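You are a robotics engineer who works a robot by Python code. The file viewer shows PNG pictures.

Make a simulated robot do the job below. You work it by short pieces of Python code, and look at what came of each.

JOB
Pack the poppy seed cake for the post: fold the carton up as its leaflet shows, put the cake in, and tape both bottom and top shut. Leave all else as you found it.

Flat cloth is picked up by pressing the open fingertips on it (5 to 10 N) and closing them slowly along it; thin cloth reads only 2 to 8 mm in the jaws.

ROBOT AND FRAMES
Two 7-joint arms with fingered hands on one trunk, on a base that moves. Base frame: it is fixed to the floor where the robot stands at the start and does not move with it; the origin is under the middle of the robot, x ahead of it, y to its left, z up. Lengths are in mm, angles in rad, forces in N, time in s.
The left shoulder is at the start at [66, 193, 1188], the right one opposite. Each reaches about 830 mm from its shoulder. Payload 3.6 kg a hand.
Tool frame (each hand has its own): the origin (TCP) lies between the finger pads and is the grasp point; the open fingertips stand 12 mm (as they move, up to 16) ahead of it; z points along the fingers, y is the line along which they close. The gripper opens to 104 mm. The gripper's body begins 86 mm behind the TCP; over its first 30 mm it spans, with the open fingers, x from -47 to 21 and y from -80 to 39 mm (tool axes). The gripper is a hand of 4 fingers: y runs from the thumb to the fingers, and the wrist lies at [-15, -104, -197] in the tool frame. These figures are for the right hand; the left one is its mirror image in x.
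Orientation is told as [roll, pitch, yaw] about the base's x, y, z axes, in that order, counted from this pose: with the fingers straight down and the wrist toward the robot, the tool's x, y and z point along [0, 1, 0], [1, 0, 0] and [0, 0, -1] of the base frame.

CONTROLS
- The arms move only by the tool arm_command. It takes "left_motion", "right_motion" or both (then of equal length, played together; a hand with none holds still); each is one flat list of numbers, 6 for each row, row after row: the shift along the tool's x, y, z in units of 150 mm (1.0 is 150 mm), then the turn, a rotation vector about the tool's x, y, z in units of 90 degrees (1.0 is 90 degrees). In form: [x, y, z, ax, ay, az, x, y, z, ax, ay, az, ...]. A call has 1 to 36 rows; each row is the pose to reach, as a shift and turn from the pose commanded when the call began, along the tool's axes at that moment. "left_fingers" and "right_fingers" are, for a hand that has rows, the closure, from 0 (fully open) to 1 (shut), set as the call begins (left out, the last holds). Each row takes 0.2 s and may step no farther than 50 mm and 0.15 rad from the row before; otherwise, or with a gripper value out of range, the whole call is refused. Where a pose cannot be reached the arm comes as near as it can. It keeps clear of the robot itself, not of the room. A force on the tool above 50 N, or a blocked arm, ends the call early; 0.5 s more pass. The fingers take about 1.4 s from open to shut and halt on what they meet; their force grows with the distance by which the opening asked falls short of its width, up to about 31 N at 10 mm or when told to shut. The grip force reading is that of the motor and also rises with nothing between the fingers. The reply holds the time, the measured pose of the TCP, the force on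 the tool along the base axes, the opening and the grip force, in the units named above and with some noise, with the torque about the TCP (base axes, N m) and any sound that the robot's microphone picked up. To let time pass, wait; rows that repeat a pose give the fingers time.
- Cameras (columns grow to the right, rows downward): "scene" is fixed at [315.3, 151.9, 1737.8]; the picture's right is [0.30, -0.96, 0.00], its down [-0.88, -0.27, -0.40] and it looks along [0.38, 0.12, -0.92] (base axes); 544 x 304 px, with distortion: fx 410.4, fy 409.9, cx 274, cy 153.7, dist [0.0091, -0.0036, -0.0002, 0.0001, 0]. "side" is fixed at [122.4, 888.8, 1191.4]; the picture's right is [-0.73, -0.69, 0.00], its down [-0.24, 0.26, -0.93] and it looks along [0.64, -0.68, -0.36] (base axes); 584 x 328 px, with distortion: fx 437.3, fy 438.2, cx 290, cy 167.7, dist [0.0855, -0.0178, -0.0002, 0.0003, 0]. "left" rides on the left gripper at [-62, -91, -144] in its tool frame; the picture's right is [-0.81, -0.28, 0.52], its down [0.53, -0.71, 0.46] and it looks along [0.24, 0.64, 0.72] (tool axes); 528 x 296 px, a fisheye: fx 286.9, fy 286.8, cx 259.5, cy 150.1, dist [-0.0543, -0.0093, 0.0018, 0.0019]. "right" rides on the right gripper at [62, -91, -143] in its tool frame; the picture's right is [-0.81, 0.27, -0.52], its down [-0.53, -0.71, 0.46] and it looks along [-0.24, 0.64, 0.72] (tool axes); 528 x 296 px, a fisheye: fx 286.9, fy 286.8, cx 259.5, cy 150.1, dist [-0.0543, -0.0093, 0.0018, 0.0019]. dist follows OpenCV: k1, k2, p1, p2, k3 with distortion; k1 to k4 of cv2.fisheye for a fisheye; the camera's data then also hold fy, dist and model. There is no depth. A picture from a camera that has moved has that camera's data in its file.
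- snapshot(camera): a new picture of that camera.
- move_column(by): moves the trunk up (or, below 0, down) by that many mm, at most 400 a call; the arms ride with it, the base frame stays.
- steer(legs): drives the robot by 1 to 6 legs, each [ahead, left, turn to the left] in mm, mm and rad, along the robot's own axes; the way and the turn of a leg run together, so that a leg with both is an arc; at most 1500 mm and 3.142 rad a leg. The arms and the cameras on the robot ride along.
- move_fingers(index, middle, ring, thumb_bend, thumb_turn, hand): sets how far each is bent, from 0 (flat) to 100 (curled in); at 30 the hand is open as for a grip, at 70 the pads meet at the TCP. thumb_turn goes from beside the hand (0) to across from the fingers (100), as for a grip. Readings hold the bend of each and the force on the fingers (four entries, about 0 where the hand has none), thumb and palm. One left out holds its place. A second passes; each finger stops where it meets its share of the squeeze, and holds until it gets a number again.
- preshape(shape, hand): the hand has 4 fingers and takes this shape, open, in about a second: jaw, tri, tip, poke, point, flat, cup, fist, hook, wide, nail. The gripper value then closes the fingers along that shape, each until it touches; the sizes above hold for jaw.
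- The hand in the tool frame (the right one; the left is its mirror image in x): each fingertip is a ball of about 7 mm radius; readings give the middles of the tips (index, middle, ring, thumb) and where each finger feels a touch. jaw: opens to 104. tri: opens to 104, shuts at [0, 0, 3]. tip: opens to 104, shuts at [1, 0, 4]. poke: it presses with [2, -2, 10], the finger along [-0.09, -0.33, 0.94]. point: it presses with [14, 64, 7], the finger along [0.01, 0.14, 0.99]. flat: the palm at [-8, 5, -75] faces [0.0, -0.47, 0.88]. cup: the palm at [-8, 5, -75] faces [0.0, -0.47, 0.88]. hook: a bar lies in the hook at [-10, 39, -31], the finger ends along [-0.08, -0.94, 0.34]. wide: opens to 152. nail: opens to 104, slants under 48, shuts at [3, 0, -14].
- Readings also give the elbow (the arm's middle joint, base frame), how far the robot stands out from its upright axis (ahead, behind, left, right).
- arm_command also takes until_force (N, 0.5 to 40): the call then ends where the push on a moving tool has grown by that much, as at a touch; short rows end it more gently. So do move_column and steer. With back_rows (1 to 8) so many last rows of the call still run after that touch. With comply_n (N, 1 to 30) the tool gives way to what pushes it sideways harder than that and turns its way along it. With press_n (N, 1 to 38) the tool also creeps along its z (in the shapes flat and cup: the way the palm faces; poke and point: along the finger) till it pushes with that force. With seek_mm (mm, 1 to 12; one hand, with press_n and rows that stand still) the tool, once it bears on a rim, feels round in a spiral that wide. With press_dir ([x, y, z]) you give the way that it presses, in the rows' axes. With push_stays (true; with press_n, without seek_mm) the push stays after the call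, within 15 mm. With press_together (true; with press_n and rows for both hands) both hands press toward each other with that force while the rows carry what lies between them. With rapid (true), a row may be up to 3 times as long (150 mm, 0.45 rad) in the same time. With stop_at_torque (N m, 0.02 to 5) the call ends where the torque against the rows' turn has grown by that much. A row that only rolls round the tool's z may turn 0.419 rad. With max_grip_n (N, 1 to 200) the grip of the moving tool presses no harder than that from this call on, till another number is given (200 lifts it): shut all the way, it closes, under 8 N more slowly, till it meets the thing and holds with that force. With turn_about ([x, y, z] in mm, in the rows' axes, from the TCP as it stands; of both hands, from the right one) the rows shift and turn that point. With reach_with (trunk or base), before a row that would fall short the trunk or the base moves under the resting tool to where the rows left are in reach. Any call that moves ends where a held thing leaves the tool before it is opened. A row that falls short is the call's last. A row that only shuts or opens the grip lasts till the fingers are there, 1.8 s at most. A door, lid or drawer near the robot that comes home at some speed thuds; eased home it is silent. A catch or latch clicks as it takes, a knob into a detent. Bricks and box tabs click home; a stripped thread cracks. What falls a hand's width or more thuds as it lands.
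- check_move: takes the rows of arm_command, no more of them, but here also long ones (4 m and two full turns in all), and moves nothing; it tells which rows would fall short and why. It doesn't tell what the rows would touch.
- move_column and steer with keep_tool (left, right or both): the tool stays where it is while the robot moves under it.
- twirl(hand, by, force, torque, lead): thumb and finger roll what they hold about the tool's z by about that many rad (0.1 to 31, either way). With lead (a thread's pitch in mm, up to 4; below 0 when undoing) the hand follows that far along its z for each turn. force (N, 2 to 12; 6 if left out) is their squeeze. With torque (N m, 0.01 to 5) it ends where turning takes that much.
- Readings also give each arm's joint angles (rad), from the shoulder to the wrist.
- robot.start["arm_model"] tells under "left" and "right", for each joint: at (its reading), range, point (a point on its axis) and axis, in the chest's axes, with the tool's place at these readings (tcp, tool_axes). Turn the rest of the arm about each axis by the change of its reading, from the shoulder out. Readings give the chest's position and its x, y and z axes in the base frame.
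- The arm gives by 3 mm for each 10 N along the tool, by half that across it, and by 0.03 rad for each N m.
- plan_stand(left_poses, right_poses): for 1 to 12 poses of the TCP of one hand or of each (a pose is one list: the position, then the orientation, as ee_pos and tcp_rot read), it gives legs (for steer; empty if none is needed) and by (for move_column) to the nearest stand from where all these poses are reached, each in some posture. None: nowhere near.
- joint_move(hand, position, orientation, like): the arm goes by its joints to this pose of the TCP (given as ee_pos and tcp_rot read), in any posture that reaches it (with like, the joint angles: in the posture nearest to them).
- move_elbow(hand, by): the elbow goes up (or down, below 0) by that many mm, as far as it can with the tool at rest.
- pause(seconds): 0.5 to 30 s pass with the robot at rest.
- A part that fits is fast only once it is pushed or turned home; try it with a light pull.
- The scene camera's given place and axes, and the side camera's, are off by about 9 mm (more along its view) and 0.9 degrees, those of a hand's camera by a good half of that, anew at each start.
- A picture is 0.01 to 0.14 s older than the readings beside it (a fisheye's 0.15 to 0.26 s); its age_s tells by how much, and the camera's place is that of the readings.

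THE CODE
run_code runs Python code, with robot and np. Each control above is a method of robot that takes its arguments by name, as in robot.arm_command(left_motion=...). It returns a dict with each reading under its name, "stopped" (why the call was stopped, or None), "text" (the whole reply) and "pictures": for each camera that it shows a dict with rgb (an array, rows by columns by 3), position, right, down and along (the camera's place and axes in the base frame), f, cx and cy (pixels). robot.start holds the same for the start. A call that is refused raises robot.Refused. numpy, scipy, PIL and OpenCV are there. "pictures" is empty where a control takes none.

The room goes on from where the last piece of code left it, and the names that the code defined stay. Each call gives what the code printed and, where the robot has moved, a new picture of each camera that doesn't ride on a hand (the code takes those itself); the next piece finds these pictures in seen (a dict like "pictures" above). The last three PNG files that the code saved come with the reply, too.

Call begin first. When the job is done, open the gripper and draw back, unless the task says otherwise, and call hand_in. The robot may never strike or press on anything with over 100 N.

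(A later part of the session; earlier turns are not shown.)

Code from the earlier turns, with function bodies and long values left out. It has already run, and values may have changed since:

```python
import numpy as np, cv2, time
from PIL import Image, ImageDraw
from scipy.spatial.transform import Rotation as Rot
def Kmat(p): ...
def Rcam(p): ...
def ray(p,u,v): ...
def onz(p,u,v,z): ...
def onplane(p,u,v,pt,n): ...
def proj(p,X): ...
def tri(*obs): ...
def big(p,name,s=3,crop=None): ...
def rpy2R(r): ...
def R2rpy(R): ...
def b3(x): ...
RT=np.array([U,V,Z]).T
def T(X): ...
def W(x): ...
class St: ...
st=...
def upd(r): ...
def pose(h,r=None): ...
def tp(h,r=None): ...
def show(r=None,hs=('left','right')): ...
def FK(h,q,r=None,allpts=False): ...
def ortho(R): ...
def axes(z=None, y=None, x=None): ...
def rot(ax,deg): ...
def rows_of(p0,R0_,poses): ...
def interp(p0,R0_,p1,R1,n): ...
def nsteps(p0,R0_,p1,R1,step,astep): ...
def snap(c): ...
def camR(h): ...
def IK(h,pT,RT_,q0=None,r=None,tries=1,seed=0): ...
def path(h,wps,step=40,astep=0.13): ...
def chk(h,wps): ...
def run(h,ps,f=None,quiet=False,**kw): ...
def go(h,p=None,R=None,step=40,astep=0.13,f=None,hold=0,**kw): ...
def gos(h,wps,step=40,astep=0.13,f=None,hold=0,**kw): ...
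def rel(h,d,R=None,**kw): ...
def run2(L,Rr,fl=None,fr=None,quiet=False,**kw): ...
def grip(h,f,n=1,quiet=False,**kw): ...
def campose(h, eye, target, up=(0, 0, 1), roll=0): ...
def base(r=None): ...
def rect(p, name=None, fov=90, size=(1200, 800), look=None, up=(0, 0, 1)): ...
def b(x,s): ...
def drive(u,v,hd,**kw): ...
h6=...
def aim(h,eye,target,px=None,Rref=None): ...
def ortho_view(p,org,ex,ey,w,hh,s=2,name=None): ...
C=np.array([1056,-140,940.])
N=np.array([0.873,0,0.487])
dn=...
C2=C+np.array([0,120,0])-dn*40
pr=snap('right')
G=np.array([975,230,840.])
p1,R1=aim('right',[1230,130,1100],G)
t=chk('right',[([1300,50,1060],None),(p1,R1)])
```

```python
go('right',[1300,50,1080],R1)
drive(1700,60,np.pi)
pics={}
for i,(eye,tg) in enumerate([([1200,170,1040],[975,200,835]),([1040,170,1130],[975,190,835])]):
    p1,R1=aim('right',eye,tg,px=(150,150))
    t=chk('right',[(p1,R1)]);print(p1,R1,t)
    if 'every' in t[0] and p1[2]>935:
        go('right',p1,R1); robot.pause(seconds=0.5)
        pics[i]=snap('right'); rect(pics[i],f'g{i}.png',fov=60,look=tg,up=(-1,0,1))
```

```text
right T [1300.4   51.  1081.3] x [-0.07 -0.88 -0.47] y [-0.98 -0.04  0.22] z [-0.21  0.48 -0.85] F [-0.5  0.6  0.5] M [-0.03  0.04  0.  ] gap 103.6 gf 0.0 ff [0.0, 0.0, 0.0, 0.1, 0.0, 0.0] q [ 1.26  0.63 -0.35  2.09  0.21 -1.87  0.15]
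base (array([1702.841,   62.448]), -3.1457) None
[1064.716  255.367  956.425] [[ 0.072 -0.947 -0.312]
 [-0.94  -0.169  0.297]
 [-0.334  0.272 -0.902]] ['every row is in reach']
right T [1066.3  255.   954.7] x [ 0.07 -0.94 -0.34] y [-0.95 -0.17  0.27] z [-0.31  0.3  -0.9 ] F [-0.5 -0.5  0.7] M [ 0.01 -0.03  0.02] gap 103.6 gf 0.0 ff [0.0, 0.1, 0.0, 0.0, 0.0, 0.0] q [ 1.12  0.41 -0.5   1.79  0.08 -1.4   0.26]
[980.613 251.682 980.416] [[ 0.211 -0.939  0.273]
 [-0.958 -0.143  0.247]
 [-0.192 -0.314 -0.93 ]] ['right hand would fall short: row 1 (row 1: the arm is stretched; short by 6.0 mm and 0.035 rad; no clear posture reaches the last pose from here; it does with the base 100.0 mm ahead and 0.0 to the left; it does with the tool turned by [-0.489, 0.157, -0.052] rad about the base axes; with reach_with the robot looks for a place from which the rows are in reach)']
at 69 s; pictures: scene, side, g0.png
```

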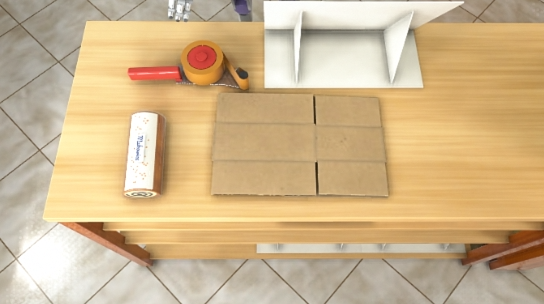

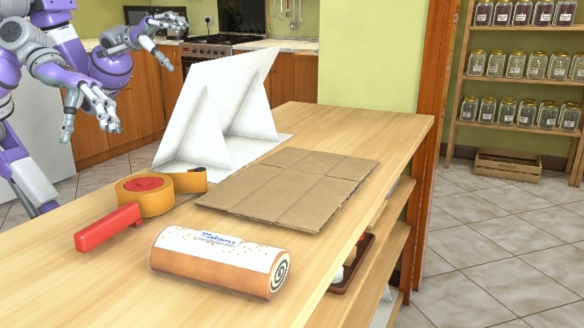

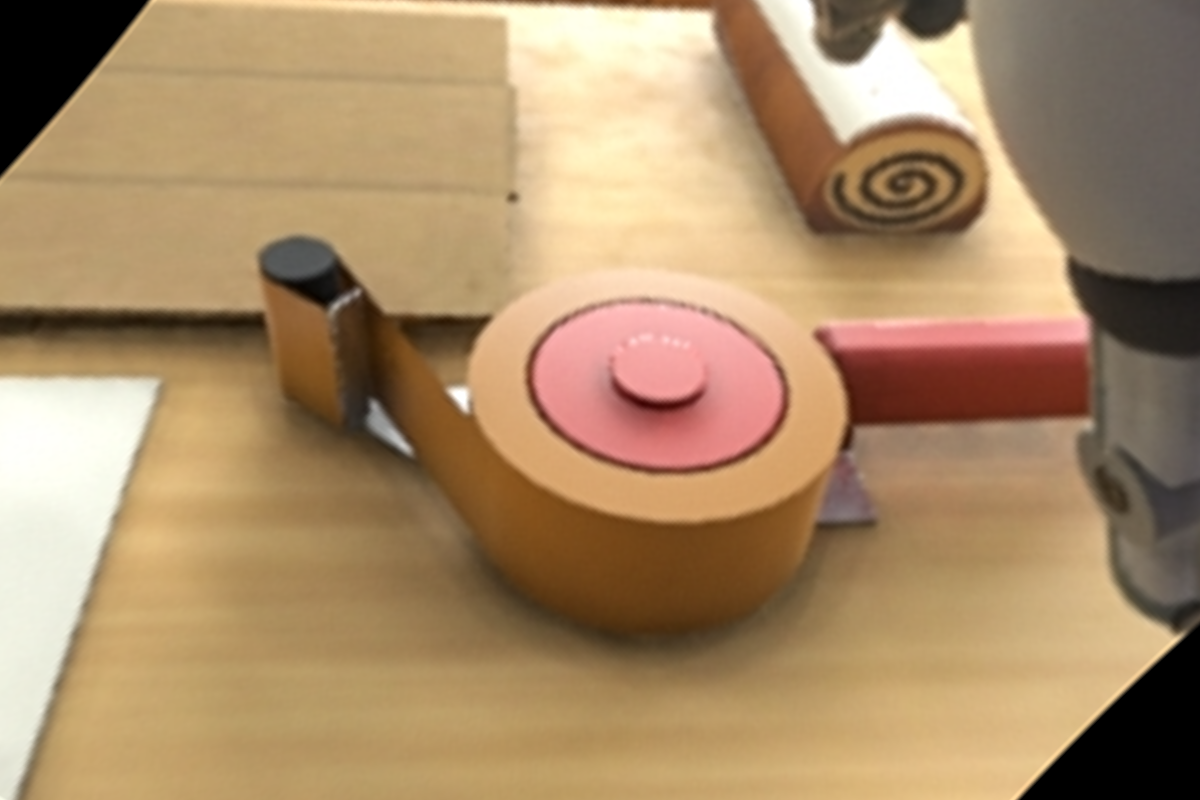

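```python
rel('left',[40,-40,130])
rel('right',[60,0,40])
drive(1610,60,np.pi)
for i,(eye,tg) in enumerate([([1010,170,1120],[975,190,835]),([900,150,1110],[965,170,835])]):
    p1,R1=aim('right',eye,tg,px=(150,150))
    t=chk('right',[(p1,R1)]);print(p1,R1,t)
    if 'every' in t[0] and p1[2]>935:
        go('right',p1,R1); robot.pause(seconds=0.5)
        pics[i+1]=snap('right'); ortho_view(pics[i+1],[1080,60,862],[0,1,0],[-1,0,0],0,0) if 0 else None
        ortho_view(pics[i+1],[890,70,862],[0,1,0],[1,0,0],300,190,4,f'g{i+1}.png')
```

```text
left T [1174.9 -127.  1206.2] x [-0.08 -0.99  0.13] y [-0.46  0.16  0.87] z [-0.88  0.01 -0.47] F [ 0.   0.8 -0.2] M [ 0.   -0.03 -0.01] gap 103.9 gf 0.1 ff [0.0, 0.0, 0.0, 0.0, 0.1, 0.0] q [ 0.94  0.38 -0.03  2.51  0.21 -1.22  0.18]
right T [1124.4  253.5  996.4] x [ 0.07 -0.94 -0.34] y [-0.95 -0.17  0.27] z [-0.31  0.3  -0.9 ] F [ 0.8 -0.7 -0.2] M [-0.01  0.03  0.02] gap 103.6 gf 0.0 ff [0.0, 0.0, 0.0, 0.0, 0.0, 0.0] q [ 1.08  0.46 -0.46  2.08  0.11 -1.62  0.27]
base (array([1609.88,   62.39]), -3.1377) None
[965.417 252.357 965.715] [[ 0.223 -0.906  0.361]
 [-0.959 -0.137  0.247]
 [-0.174 -0.401 -0.899]] ['every row is in reach']
right T [965.3 251.7 966.7] x [ 0.22 -0.96 -0.17] y [-0.9  -0.14 -0.4 ] z [ 0.36  0.24 -0.9 ] F [-0.7 -0.5  0.2] M [-0.02  0.01  0.01] gap 103.6 gf 0.1 ff [0.1, 0.0, 0.1, 0.0, 0.0, 0.0] q [ 1.62  0.19 -0.47  0.96  0.38 -1.78 -0.01]
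[913.343 233.12  950.354] [[ 0.247 -0.714  0.655]
 [-0.965 -0.116  0.237]
 [-0.093 -0.69  -0.718]] ['right hand would fall short: row 1 (row 1: the arm is stretched; short by 39.0 mm and 0.244 rad; no clear posture reaches the last pose from here; it does with the base 200.0 mm ahead and 0.0 to the left; with reach_with the robot looks for a place from which the rows are in reach)']
at 75 s; pictures: scene, side, g1.png
```

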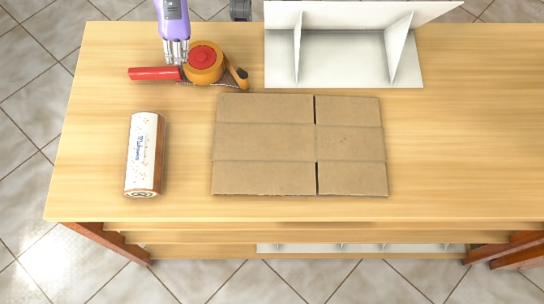

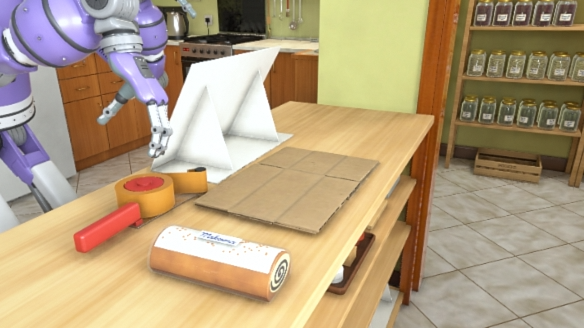

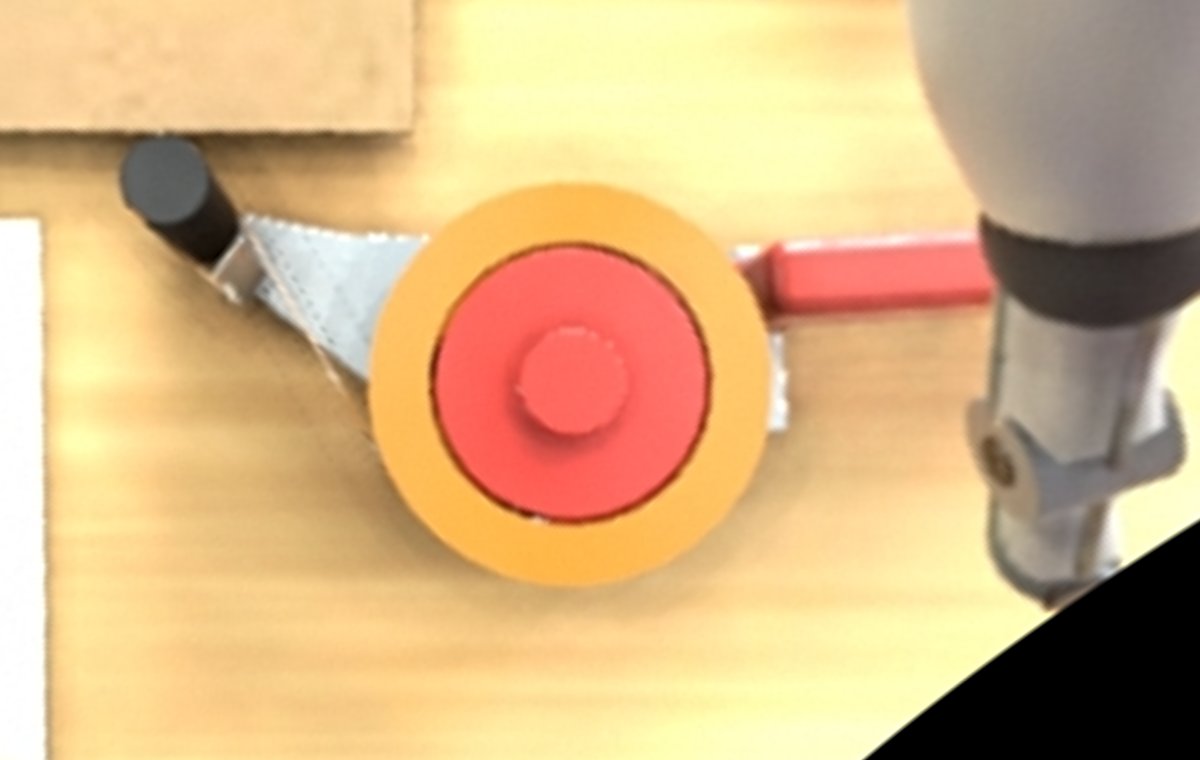

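```python
for px in [(60,130),(90,100),(120,60),(40,200)]:
    p1,R1=aim('right',[985,140,1030],[945,120,850],px=px)
    t=chk('right',[(p1,R1)]);print(px,p1,R1.T,t, 'thumb',p1+R1@[0,-60,5],'fing',p1+R1@[-10,60,5],'wrist',p1+R1@[-15,-104,-197])
```

```text
(60, 130) [904.881 239.532 902.531] [[ 0.101 -0.944 -0.314]
 [-0.988 -0.06  -0.139]
 [ 0.113  0.325 -0.939]] ['every row is in reach'] thumb [964.751 244.742 906.194] fing [845.124 247.009 892.621] wrist [ 983.959  195.915 1106.723]
(90, 100) [923.509 238.229 891.638] [[ 0.155 -0.944 -0.291]
 [-0.957 -0.07  -0.282]
 [ 0.246  0.322 -0.914]] ['every row is in reach'] thumb [982.141 244.062 904.016] fing [865.784 245.059 873.031] wrist [ 972.18   196.191 1105.447]
(120, 60) [946.906 242.454 886.382] [[ 0.204 -0.935 -0.29 ]
 [-0.897 -0.06  -0.439]
 [ 0.393  0.349 -0.851]] ['every row is in reach'] thumb [1002.668  247.805  908.448] fing [893.028 249.946 858.705] wrist [ 959.714  193.923 1103.939]
(40, 200) [875.262 225.5   915.016] [[ 0.062 -0.969 -0.24 ]
 [-0.992 -0.086  0.091]
 [-0.109  0.233 -0.966]] ['every row is in reach'] thumb [934.241 231.83  904.701] fing [814.572 231.184 918.069] wrist [ 999.024  203.146 1099.497]
at 75 s; pictures: scene, side
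```

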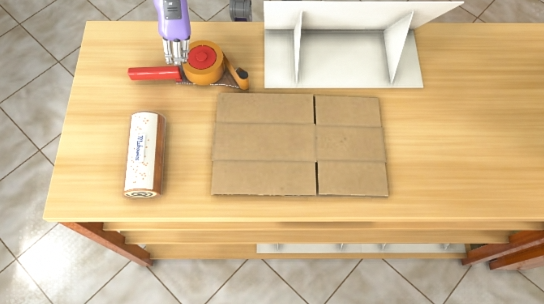

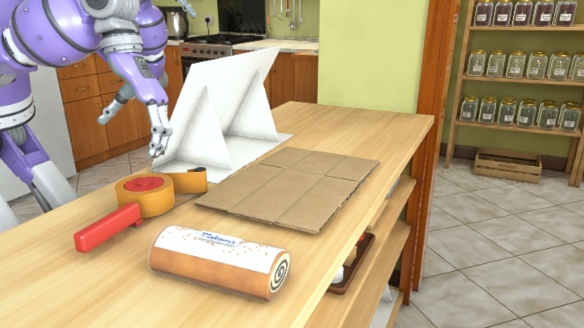

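```python
p1,R1=aim('right',[985,140,1035],[945,120,850],px=(60,150))
go('right',p1,R1,step=20); robot.pause(seconds=0.5)
ps=[snap('right') for i in range(4)]
pc=dict(ps[0]); pc['rgb']=np.mean([p['rgb'] for p in ps],0).astype(np.uint8); pics[2]=pc
ortho_view(pc,[900,80,862],[0,1,0],[1,0,0],130,110,8,'g2.png')
big(pc,'a.png',2.5)
```

```text
right T [897.7 234.4 905.2] x [ 0.1  -0.95 -0.28] y [-0.99 -0.08 -0.09] z [ 0.07  0.29 -0.95] F [ 0.2  0.4 -0.3] M [-0.01 -0.02 -0.03] gap 103.6 gf 0.0 ff [0.1, 0.0, 0.0, 0.0, 0.1, 0.1] q [ 1.52  0.14 -0.55  0.91  0.18 -1.34  0.15]
at 77 s; pictures: scene, side, g2.png, a.png
```

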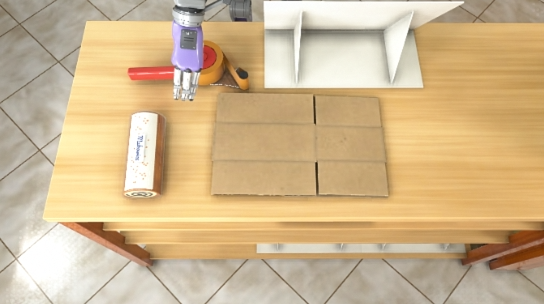

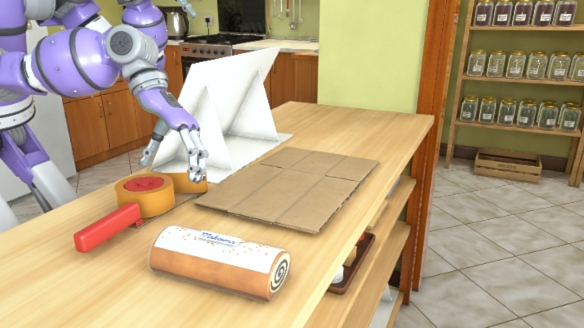

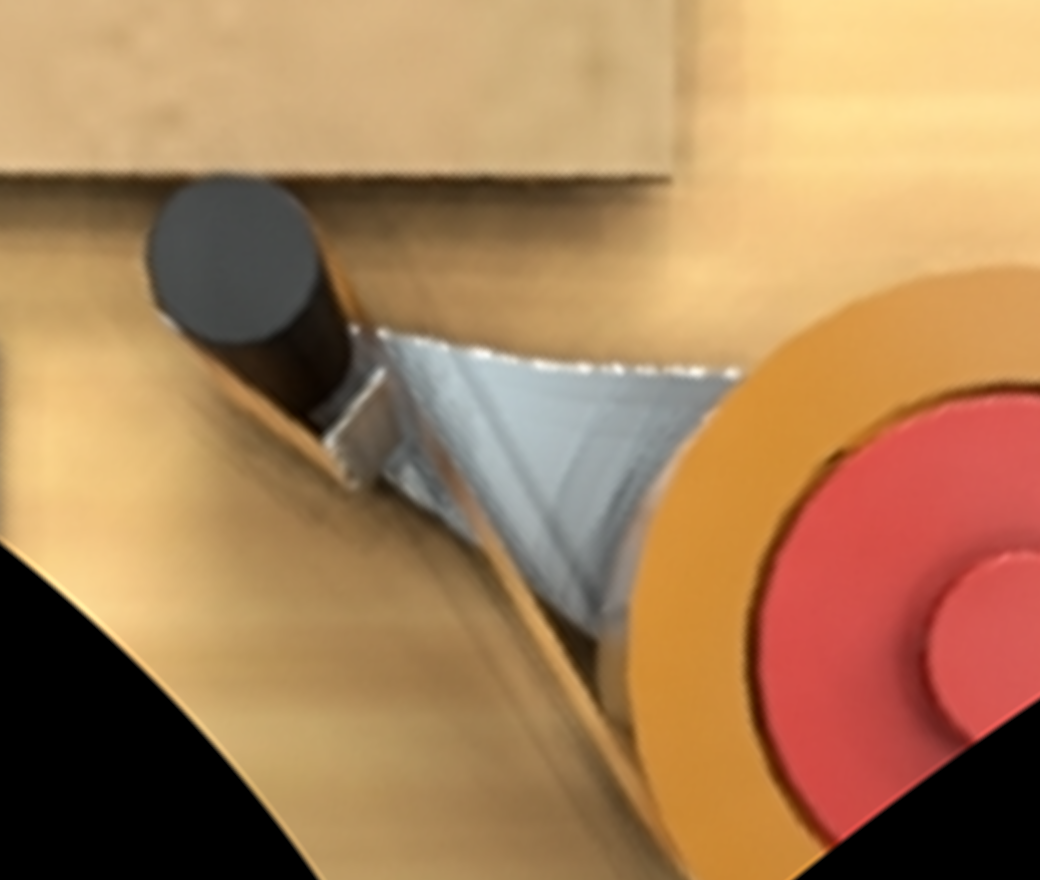

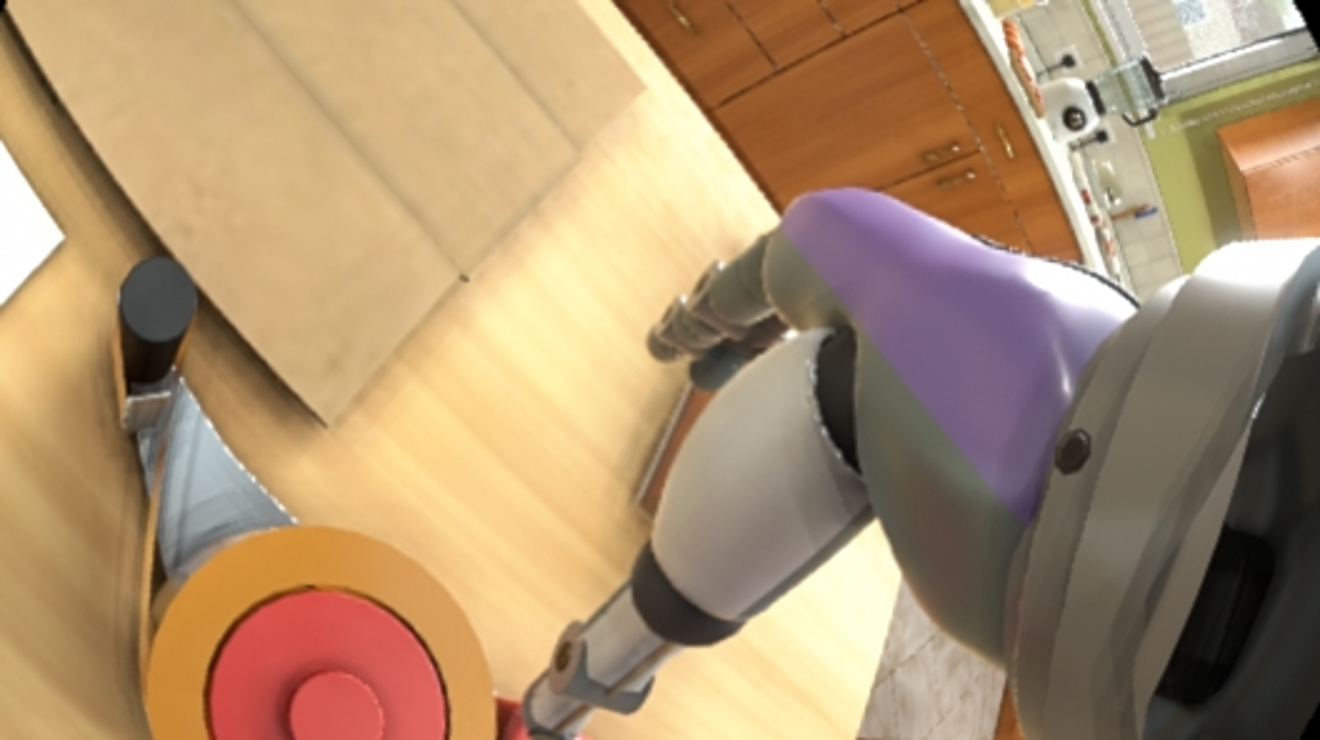

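```python
import pickle
rel('right',[60,20,110],step=30)
drive(1850,60,np.pi)
def tuck():
    qh=[0.6,0.12,-0.1,2.3,0,-0.7,0]
    for h in ('right','left'):
        P,R=FK(h,qh); R=ortho(R)
        r=go(h,T(P),RT.T@R,quiet=True)
        e=st.r[h+'_elbow'][2]
        if e>910: upd(robot.move_elbow(hand=h,by=float(890-e)))
    show(); print(st.r['stands out'])
tuck()
```

```text
right T [ 958.8  253.5 1015.1] x [ 0.1  -0.95 -0.28] y [-0.99 -0.08 -0.09] z [ 0.07  0.29 -0.96] F [ 0.5  0.2 -0.3] M [-0.03 -0.01  0.02] gap 103.6 gf 0.0 ff [0.1, 0.0, 0.0, 0.1, 0.0, 0.0] q [ 1.51  0.27 -0.47  1.4   0.25 -1.78  0.13]
base (array([1848.434,   55.347]), -3.1407000000000003) None
left T [1283.2  -93.1 1077. ] x [-0.08 -0.99  0.13] y [-0.46  0.16  0.87] z [-0.88  0.01 -0.47] F [-0.1  0.  -0.3] M [ 0.   -0.02  0.03] gap 103.9 gf 0.0 ff [0.1, 0.0, 0.0, 0.0, 0.0, 0.0] q [ 0.61  0.22 -0.15  2.3  -0.09 -0.7   0.16]
right T [1282.   208.  1079.6] x [ 0.08 -0.99 -0.13] y [-0.46 -0.16  0.87] z [-0.88 -0.01 -0.47] F [-0.7 -0.1  0.6] M [-0.    0.02 -0.01] gap 103.6 gf 0.1 ff [0.0, 0.0, 0.0, 0.0, 0.0, 0.0] q [ 0.66  0.4  -0.27  2.3  -0.24 -0.74  0.46]
[610.0, 260.0, 314.0, 375.0]
at 84 s; pictures: scene, side
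```

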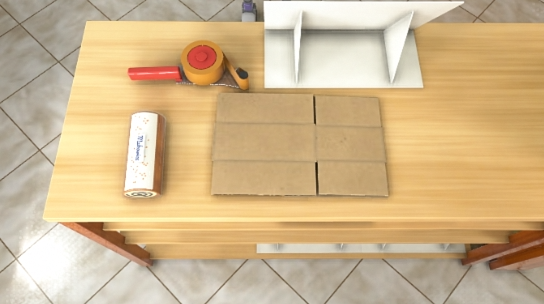

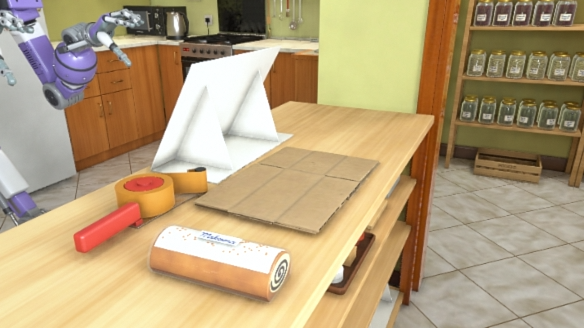

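```python
r=drive(*base()[0],np.pi/2)
r=drive(*base()[0],0)
r=drive(1850,1035,0)
r=drive(1300,1035,0)
if not r['stopped']: r=drive(600,1035,0)
if not r['stopped']: r=drive(0,1035,0)
if not r['stopped']: r=drive(0,0,0)
show()
```

```text
base (array([1847.213,   60.539]), 1.5633) None
base (array([1849.068,   56.721]), -0.014700000000000046) None
base (array([1846.4  , 1036.796]), 0.00029999999999996696) None
base (array([1306.169, 1034.592]), 0.0032999999999999696) None
base (array([ 596.252, 1034.687]), -0.006700000000000039) None
base (array([  -3.286, 1041.076]), -0.011700000000000044) None
base (array([ 0.992, -6.273]), 0.0032999999999999696) None
left T [ 568.6  147.1 1077.3] x [0.08 0.99 0.13] y [ 0.46 -0.16  0.87] z [ 0.88 -0.01 -0.47] F [ 0.2 -0.4  0. ] M [ 0.02  0.02 -0.02] gap 103.9 gf 0.0 ff [0.1, 0.1, 0.1, 0.0, 0.1, 0.1] q [ 0.61  0.22 -0.15  2.3  -0.08 -0.71  0.16]
right T [ 570.1 -154.5 1078.4] x [-0.08  0.99 -0.13] y [0.46 0.16 0.87] z [ 0.88  0.01 -0.47] F [-0.1  0.6  0.7] M [ 0.02 -0.01 -0.02] gap 103.6 gf 0.2 ff [0.1, 0.1, 0.1, 0.0, 0.1, 0.1] q [ 0.66  0.4  -0.27  2.3  -0.24 -0.74  0.46]
at 122 s; pictures: scene, side
```

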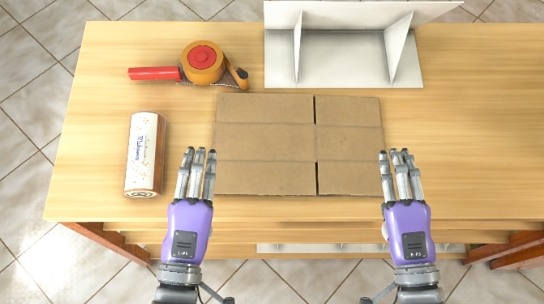

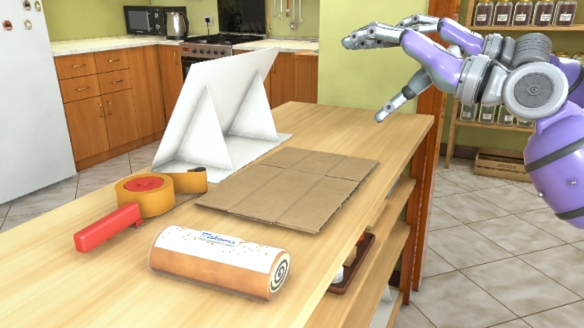

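```python
def msnap(c,n=3):
    ps=[snap(c) for i in range(n)]
    pc=dict(ps[-1]); pc['rgb']=np.mean([p['rgb'] for p in ps],0).astype(np.uint8); return pc
cal={}
cal['S']=msnap('scene');cal['D']=msnap('side')
p,R=tp('right')
R1=rot([0,1,0],15)@R
p1=np.array([530,-110,880.])
print(chk('right',[(p1,R1)]))
go('right',p1,R1); robot.pause(seconds=0.5)
cal['r0']=msnap('right'); print(T(cal['r0']['position']))
ortho_view(cal['r0'],[635,230,900],[0,-1,0],[0,0,-1],480,140,3,'a.png'); big(cal['r0'],'b.png',3)
```

```text
['every row is in reach']
right T [ 530.6 -112.2  878.8] x [-0.11  0.99 -0.11] y [0.67 0.16 0.72] z [ 0.73  0.01 -0.68] F [-0.4  0.8 -0.1] M [ 0.03 -0.05  0.03] gap 103.6 gf 0.1 ff [0.0, 0.1, 0.0, 0.0, 0.0, 0.0] q [ 0.33  0.21 -0.33  2.07 -0.5  -0.51  0.52]
[355.809 -65.884 905.2  ]
at 125 s; pictures: scene, side, a.png, b.png
```

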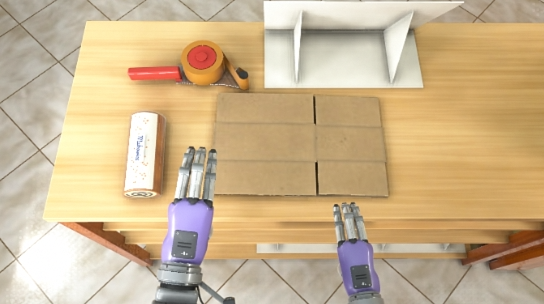

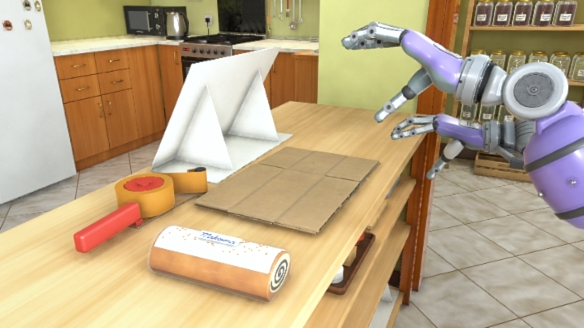

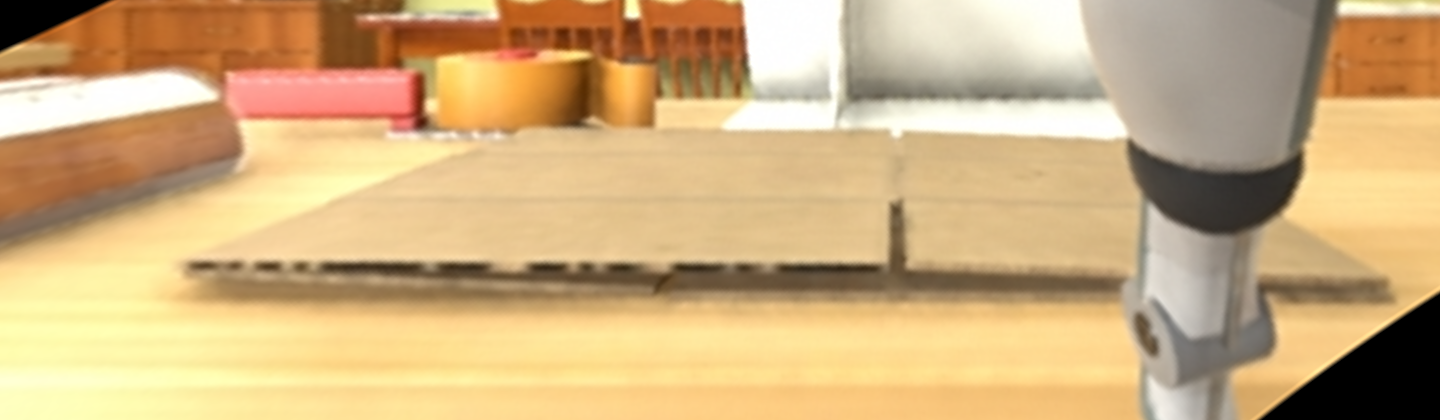

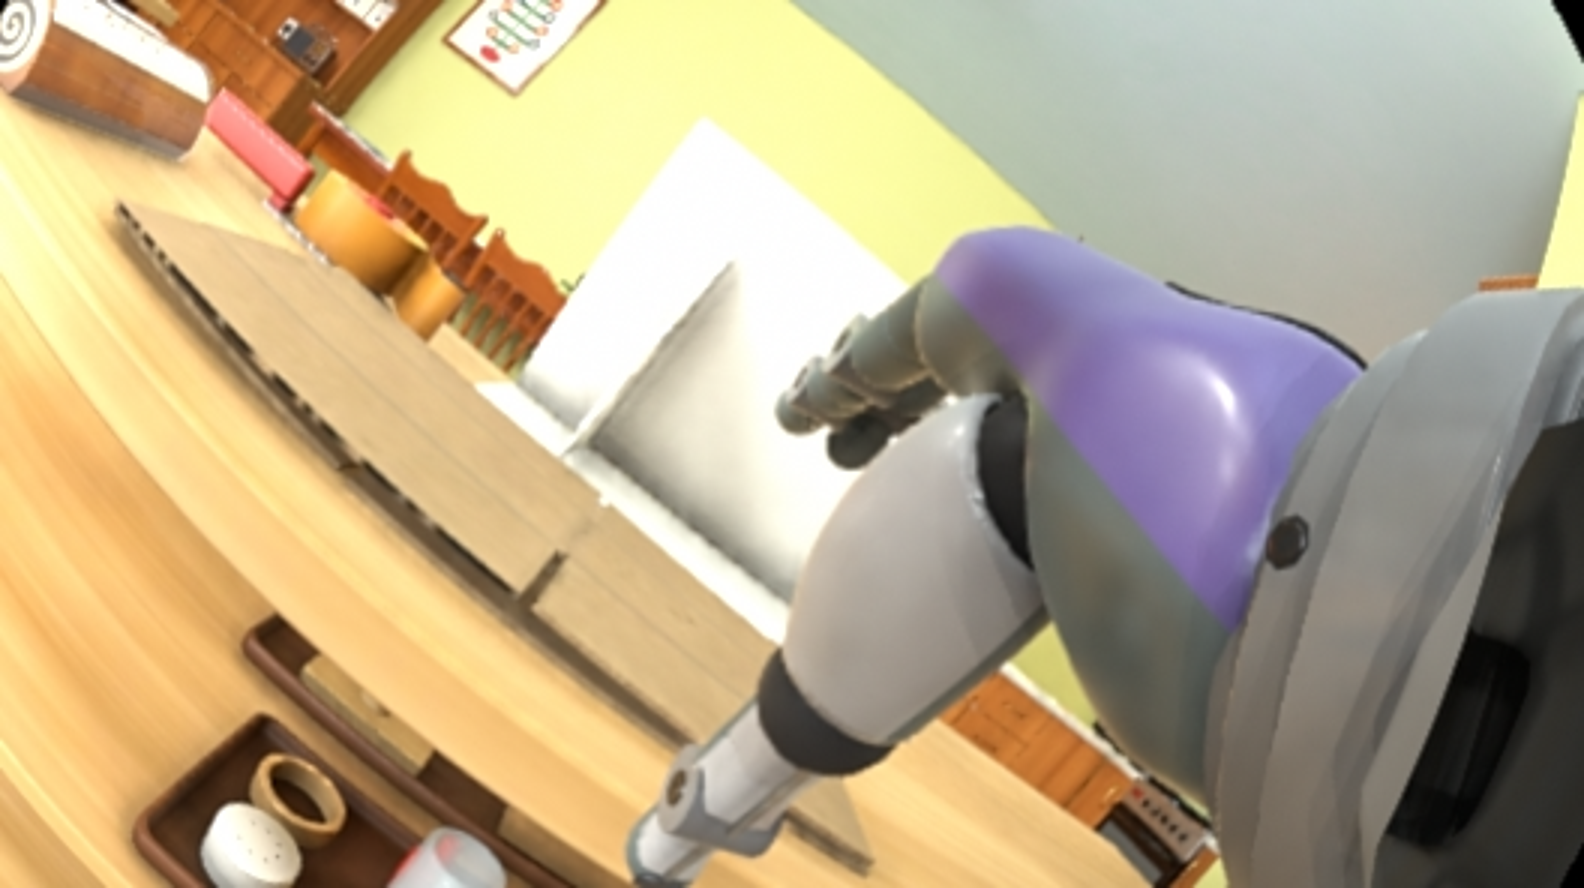

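```python
go('right',[520,-200,1050],R1,quiet=True)
drive(180,0,0)
Rd=axes(z=[0,0,-1],y=[1,0,0])
def look(h,eye,tg,px=None,Rref=None,minz=930,**kw):
    p1,R1=aim(h,eye,tg,px=px,Rref=Rref)
    t=chk(h,[(p1,R1)])
    if 'every' in t[0] and p1[2]>minz:
        go(h,p1,R1,quiet=True,**kw); robot.pause(seconds=0.5); return msnap(h)
    print('skip',p1,t); return None
go('left',[620,420,1080],Rd)
cal['r1']=look('right',[620,-120,1200],[780,-30,815],px=(150,130),Rref=Rd)
cal['r2']=look('right',[640,80,1180],[820,120,815],px=(150,130),Rref=Rd)
show()
for k in ('r1','r2'):
    if cal[k]: big(cal[k],k+'.png',3)
```

```text
base (array([177.886,   0.191]), -0.0007000000000000339) None
left T [ 620.2  421.1 1079.4] x [0. 1. 0.] y [ 1. -0. -0.] z [-0.  0. -1.] F [ 0.5 -0.1 -0.8] M [-0.01 -0.01 -0.05] gap 104.0 gf 0.1 ff [0.0, 0.1, 0.0, 0.0, 0.1, 0.0] q [ 0.77  1.13  0.36  2.    1.19 -1.74  0.24]
left T [ 620.5  421.1 1079.1] x [0. 1. 0.] y [ 1. -0. -0.] z [-0.  0. -1.] F [-0.1 -0.3  1. ] M [-0.01  0.    0.01] gap 104.0 gf 0.1 ff [0.0, 0.0, 0.0, 0.1, 0.0, 0.0] q [ 0.78  1.13  0.36  2.01  1.19 -1.74  0.24]
right T [ 712.6   14.5 1029.3] x [-0.    1.   -0.02] y [ 0.99  0.   -0.12] z [-0.12 -0.02 -0.99] F [0.2 0.2 0.9] M [-0.03 -0.01  0.03] gap 103.6 gf 0.1 ff [0.1, 0.0, 0.0, 0.0, 0.0, 0.0] q [ 1.82  0.28 -1.15  1.72  0.88 -1.82  1.19]
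at 135 s; pictures: scene, side, r1.png, r2.png
```

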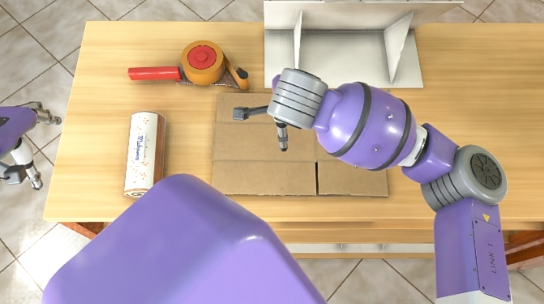

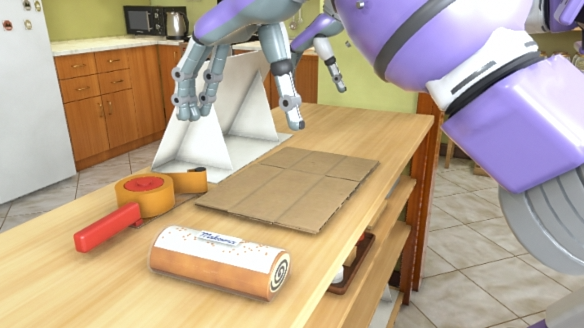

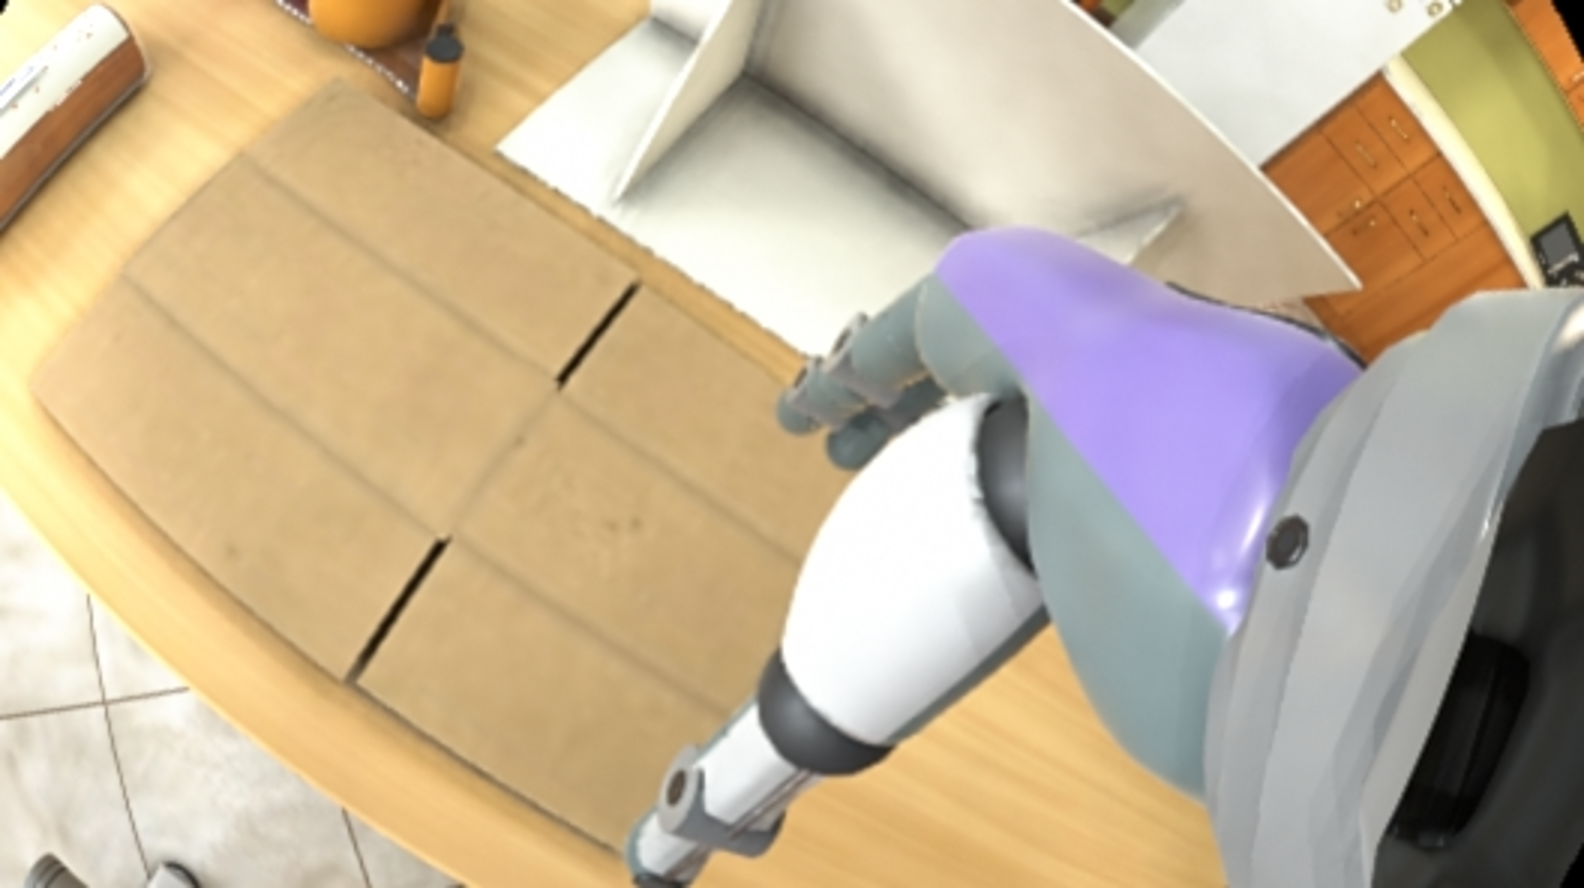

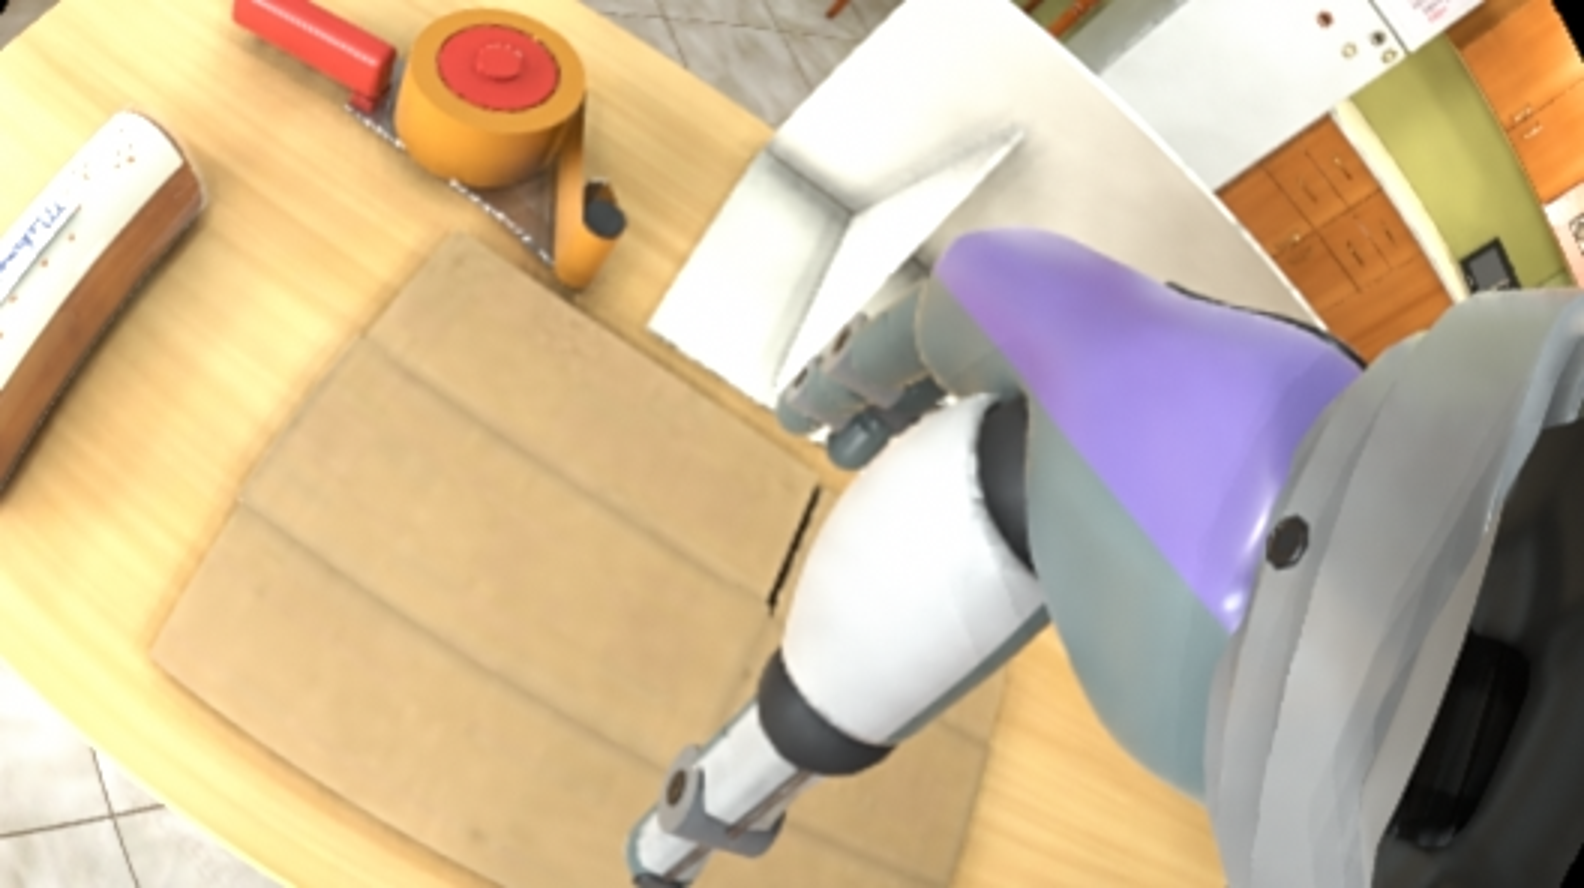

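```python
go('right',[640,-380,1000],Rd,quiet=True)
cal['l1']=look('left',[620,130,1200],[790,30,815],px=(378,130),Rref=Rd)
cal['l2']=look('left',[600,330,1150],[830,170,815],px=(378,130),Rref=Rd)
for k in ('l1','l2'):
    if cal[k]: big(cal[k],k+'.png',3)
go('right',[700,-380,850],Rd)
r=go('right',[700,-380,810],step=4,until_force=3)
print(r['text'])
```

```text
right T [ 701.7 -379.   850.7] x [0. 1. 0.] y [ 1. -0.  0.] z [ 0.  0. -1.] F [-0.1  0.7 -1.3] M [0.02 0.02 0.  ] gap 103.6 gf 0.1 ff [0.0, 0.0, 0.1, 0.0, 0.0, 0.0] q [ 1.24  1.31 -1.08  1.77  0.95 -0.77  0.64]
right T [ 701.7 -381.2  811. ] x [0. 1. 0.] y [ 1.   -0.    0.01] z [ 0.01  0.   -1.  ] F [-0.5 -0.7  3. ] M [-0.02 -0.14 -0.03] gap 103.5 gf 0.1 ff [0.0, 3.1, 0.1, 0.0, 0.1, 0.0] q [ 1.18  1.26 -1.1   1.7   0.87 -0.68  0.67]
  > right_touch: [-, [-9.9, 62.0, 11.3], -, -]
time: 145.7
left_ee_pos: [563.6, 543.3, 999.2]
left_tcp_rot: [-0.198, -0.054, 0.184]
left_force: [-0.2, -0.6, -0.1]
left_moment: [0.0, 0.01, 0.02]
left_finger_gap: 104.0
left_gripper_force: 0.0
left_shape: jaw
left_bend: [30.0, 30.0, 30.0, 30.0, 97.0]
left_finger forces: [0.1, 0.0, 0.0, 0.0, 0.0, 0.0]
left_fingertips: [[-5.7, 58.1, 3.0], [10.9, 58.8, 4.3], [27.9, 60.1, -0.3], [-0.3, -59.1, 2.7]]
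left_joint angles: [0.997, 1.292, -0.353, 1.834, 1.381, -1.096, 0.307]
left_elbow: [157.0, 566.6, 1118.5]
right_ee_pos: [783.0, -157.0, 811.0]
right_tcp_rot: [0.002, -0.007, 0.299]
right_force: [-0.3, -0.8, 3.0]
right_moment: [0.02, -0.14, -0.03]
right_finger_gap: 103.5
right_gripper_force: 0.1
right_shape: jaw
right_bend: [30.0, 30.0, 30.0, 30.0, 97.0]
right_finger forces: [0.0, 3.1, 0.1, 0.0, 0.1, 0.0]
right_fingertips: [[6.0, 57.7, 3.0], [-11.1, 59.1, 4.2], [-28.4, 60.0, 0.1], [-0.1, -59.2, 1.9]]
right_touch: [-, [-9.9, 62.0, 11.3], -, -]
right_joint angles: [1.176, 1.264, -1.101, 1.7, 0.874, -0.682, 0.667]
right_elbow: [463.0, -362.1, 1106.3]
right joints allow a turn about the tool's z of: [2.967, -0.175]
trunk travel left (down, up): [-421.0, 116.0]
robot x, y, heading: [170.3, 52.8, 0.299]
stands out: [595.0, 260.0, 559.0, 549.0]
chest position: [219.6, 68.5, 1197.1]
chest axes: [[0.8546, 0.2647, -0.4467], [-0.2959, 0.9552, -0.0002], [0.4266, 0.1323, 0.8947]]
at 146 s; pictures: scene, side, l1.png, l2.png
```

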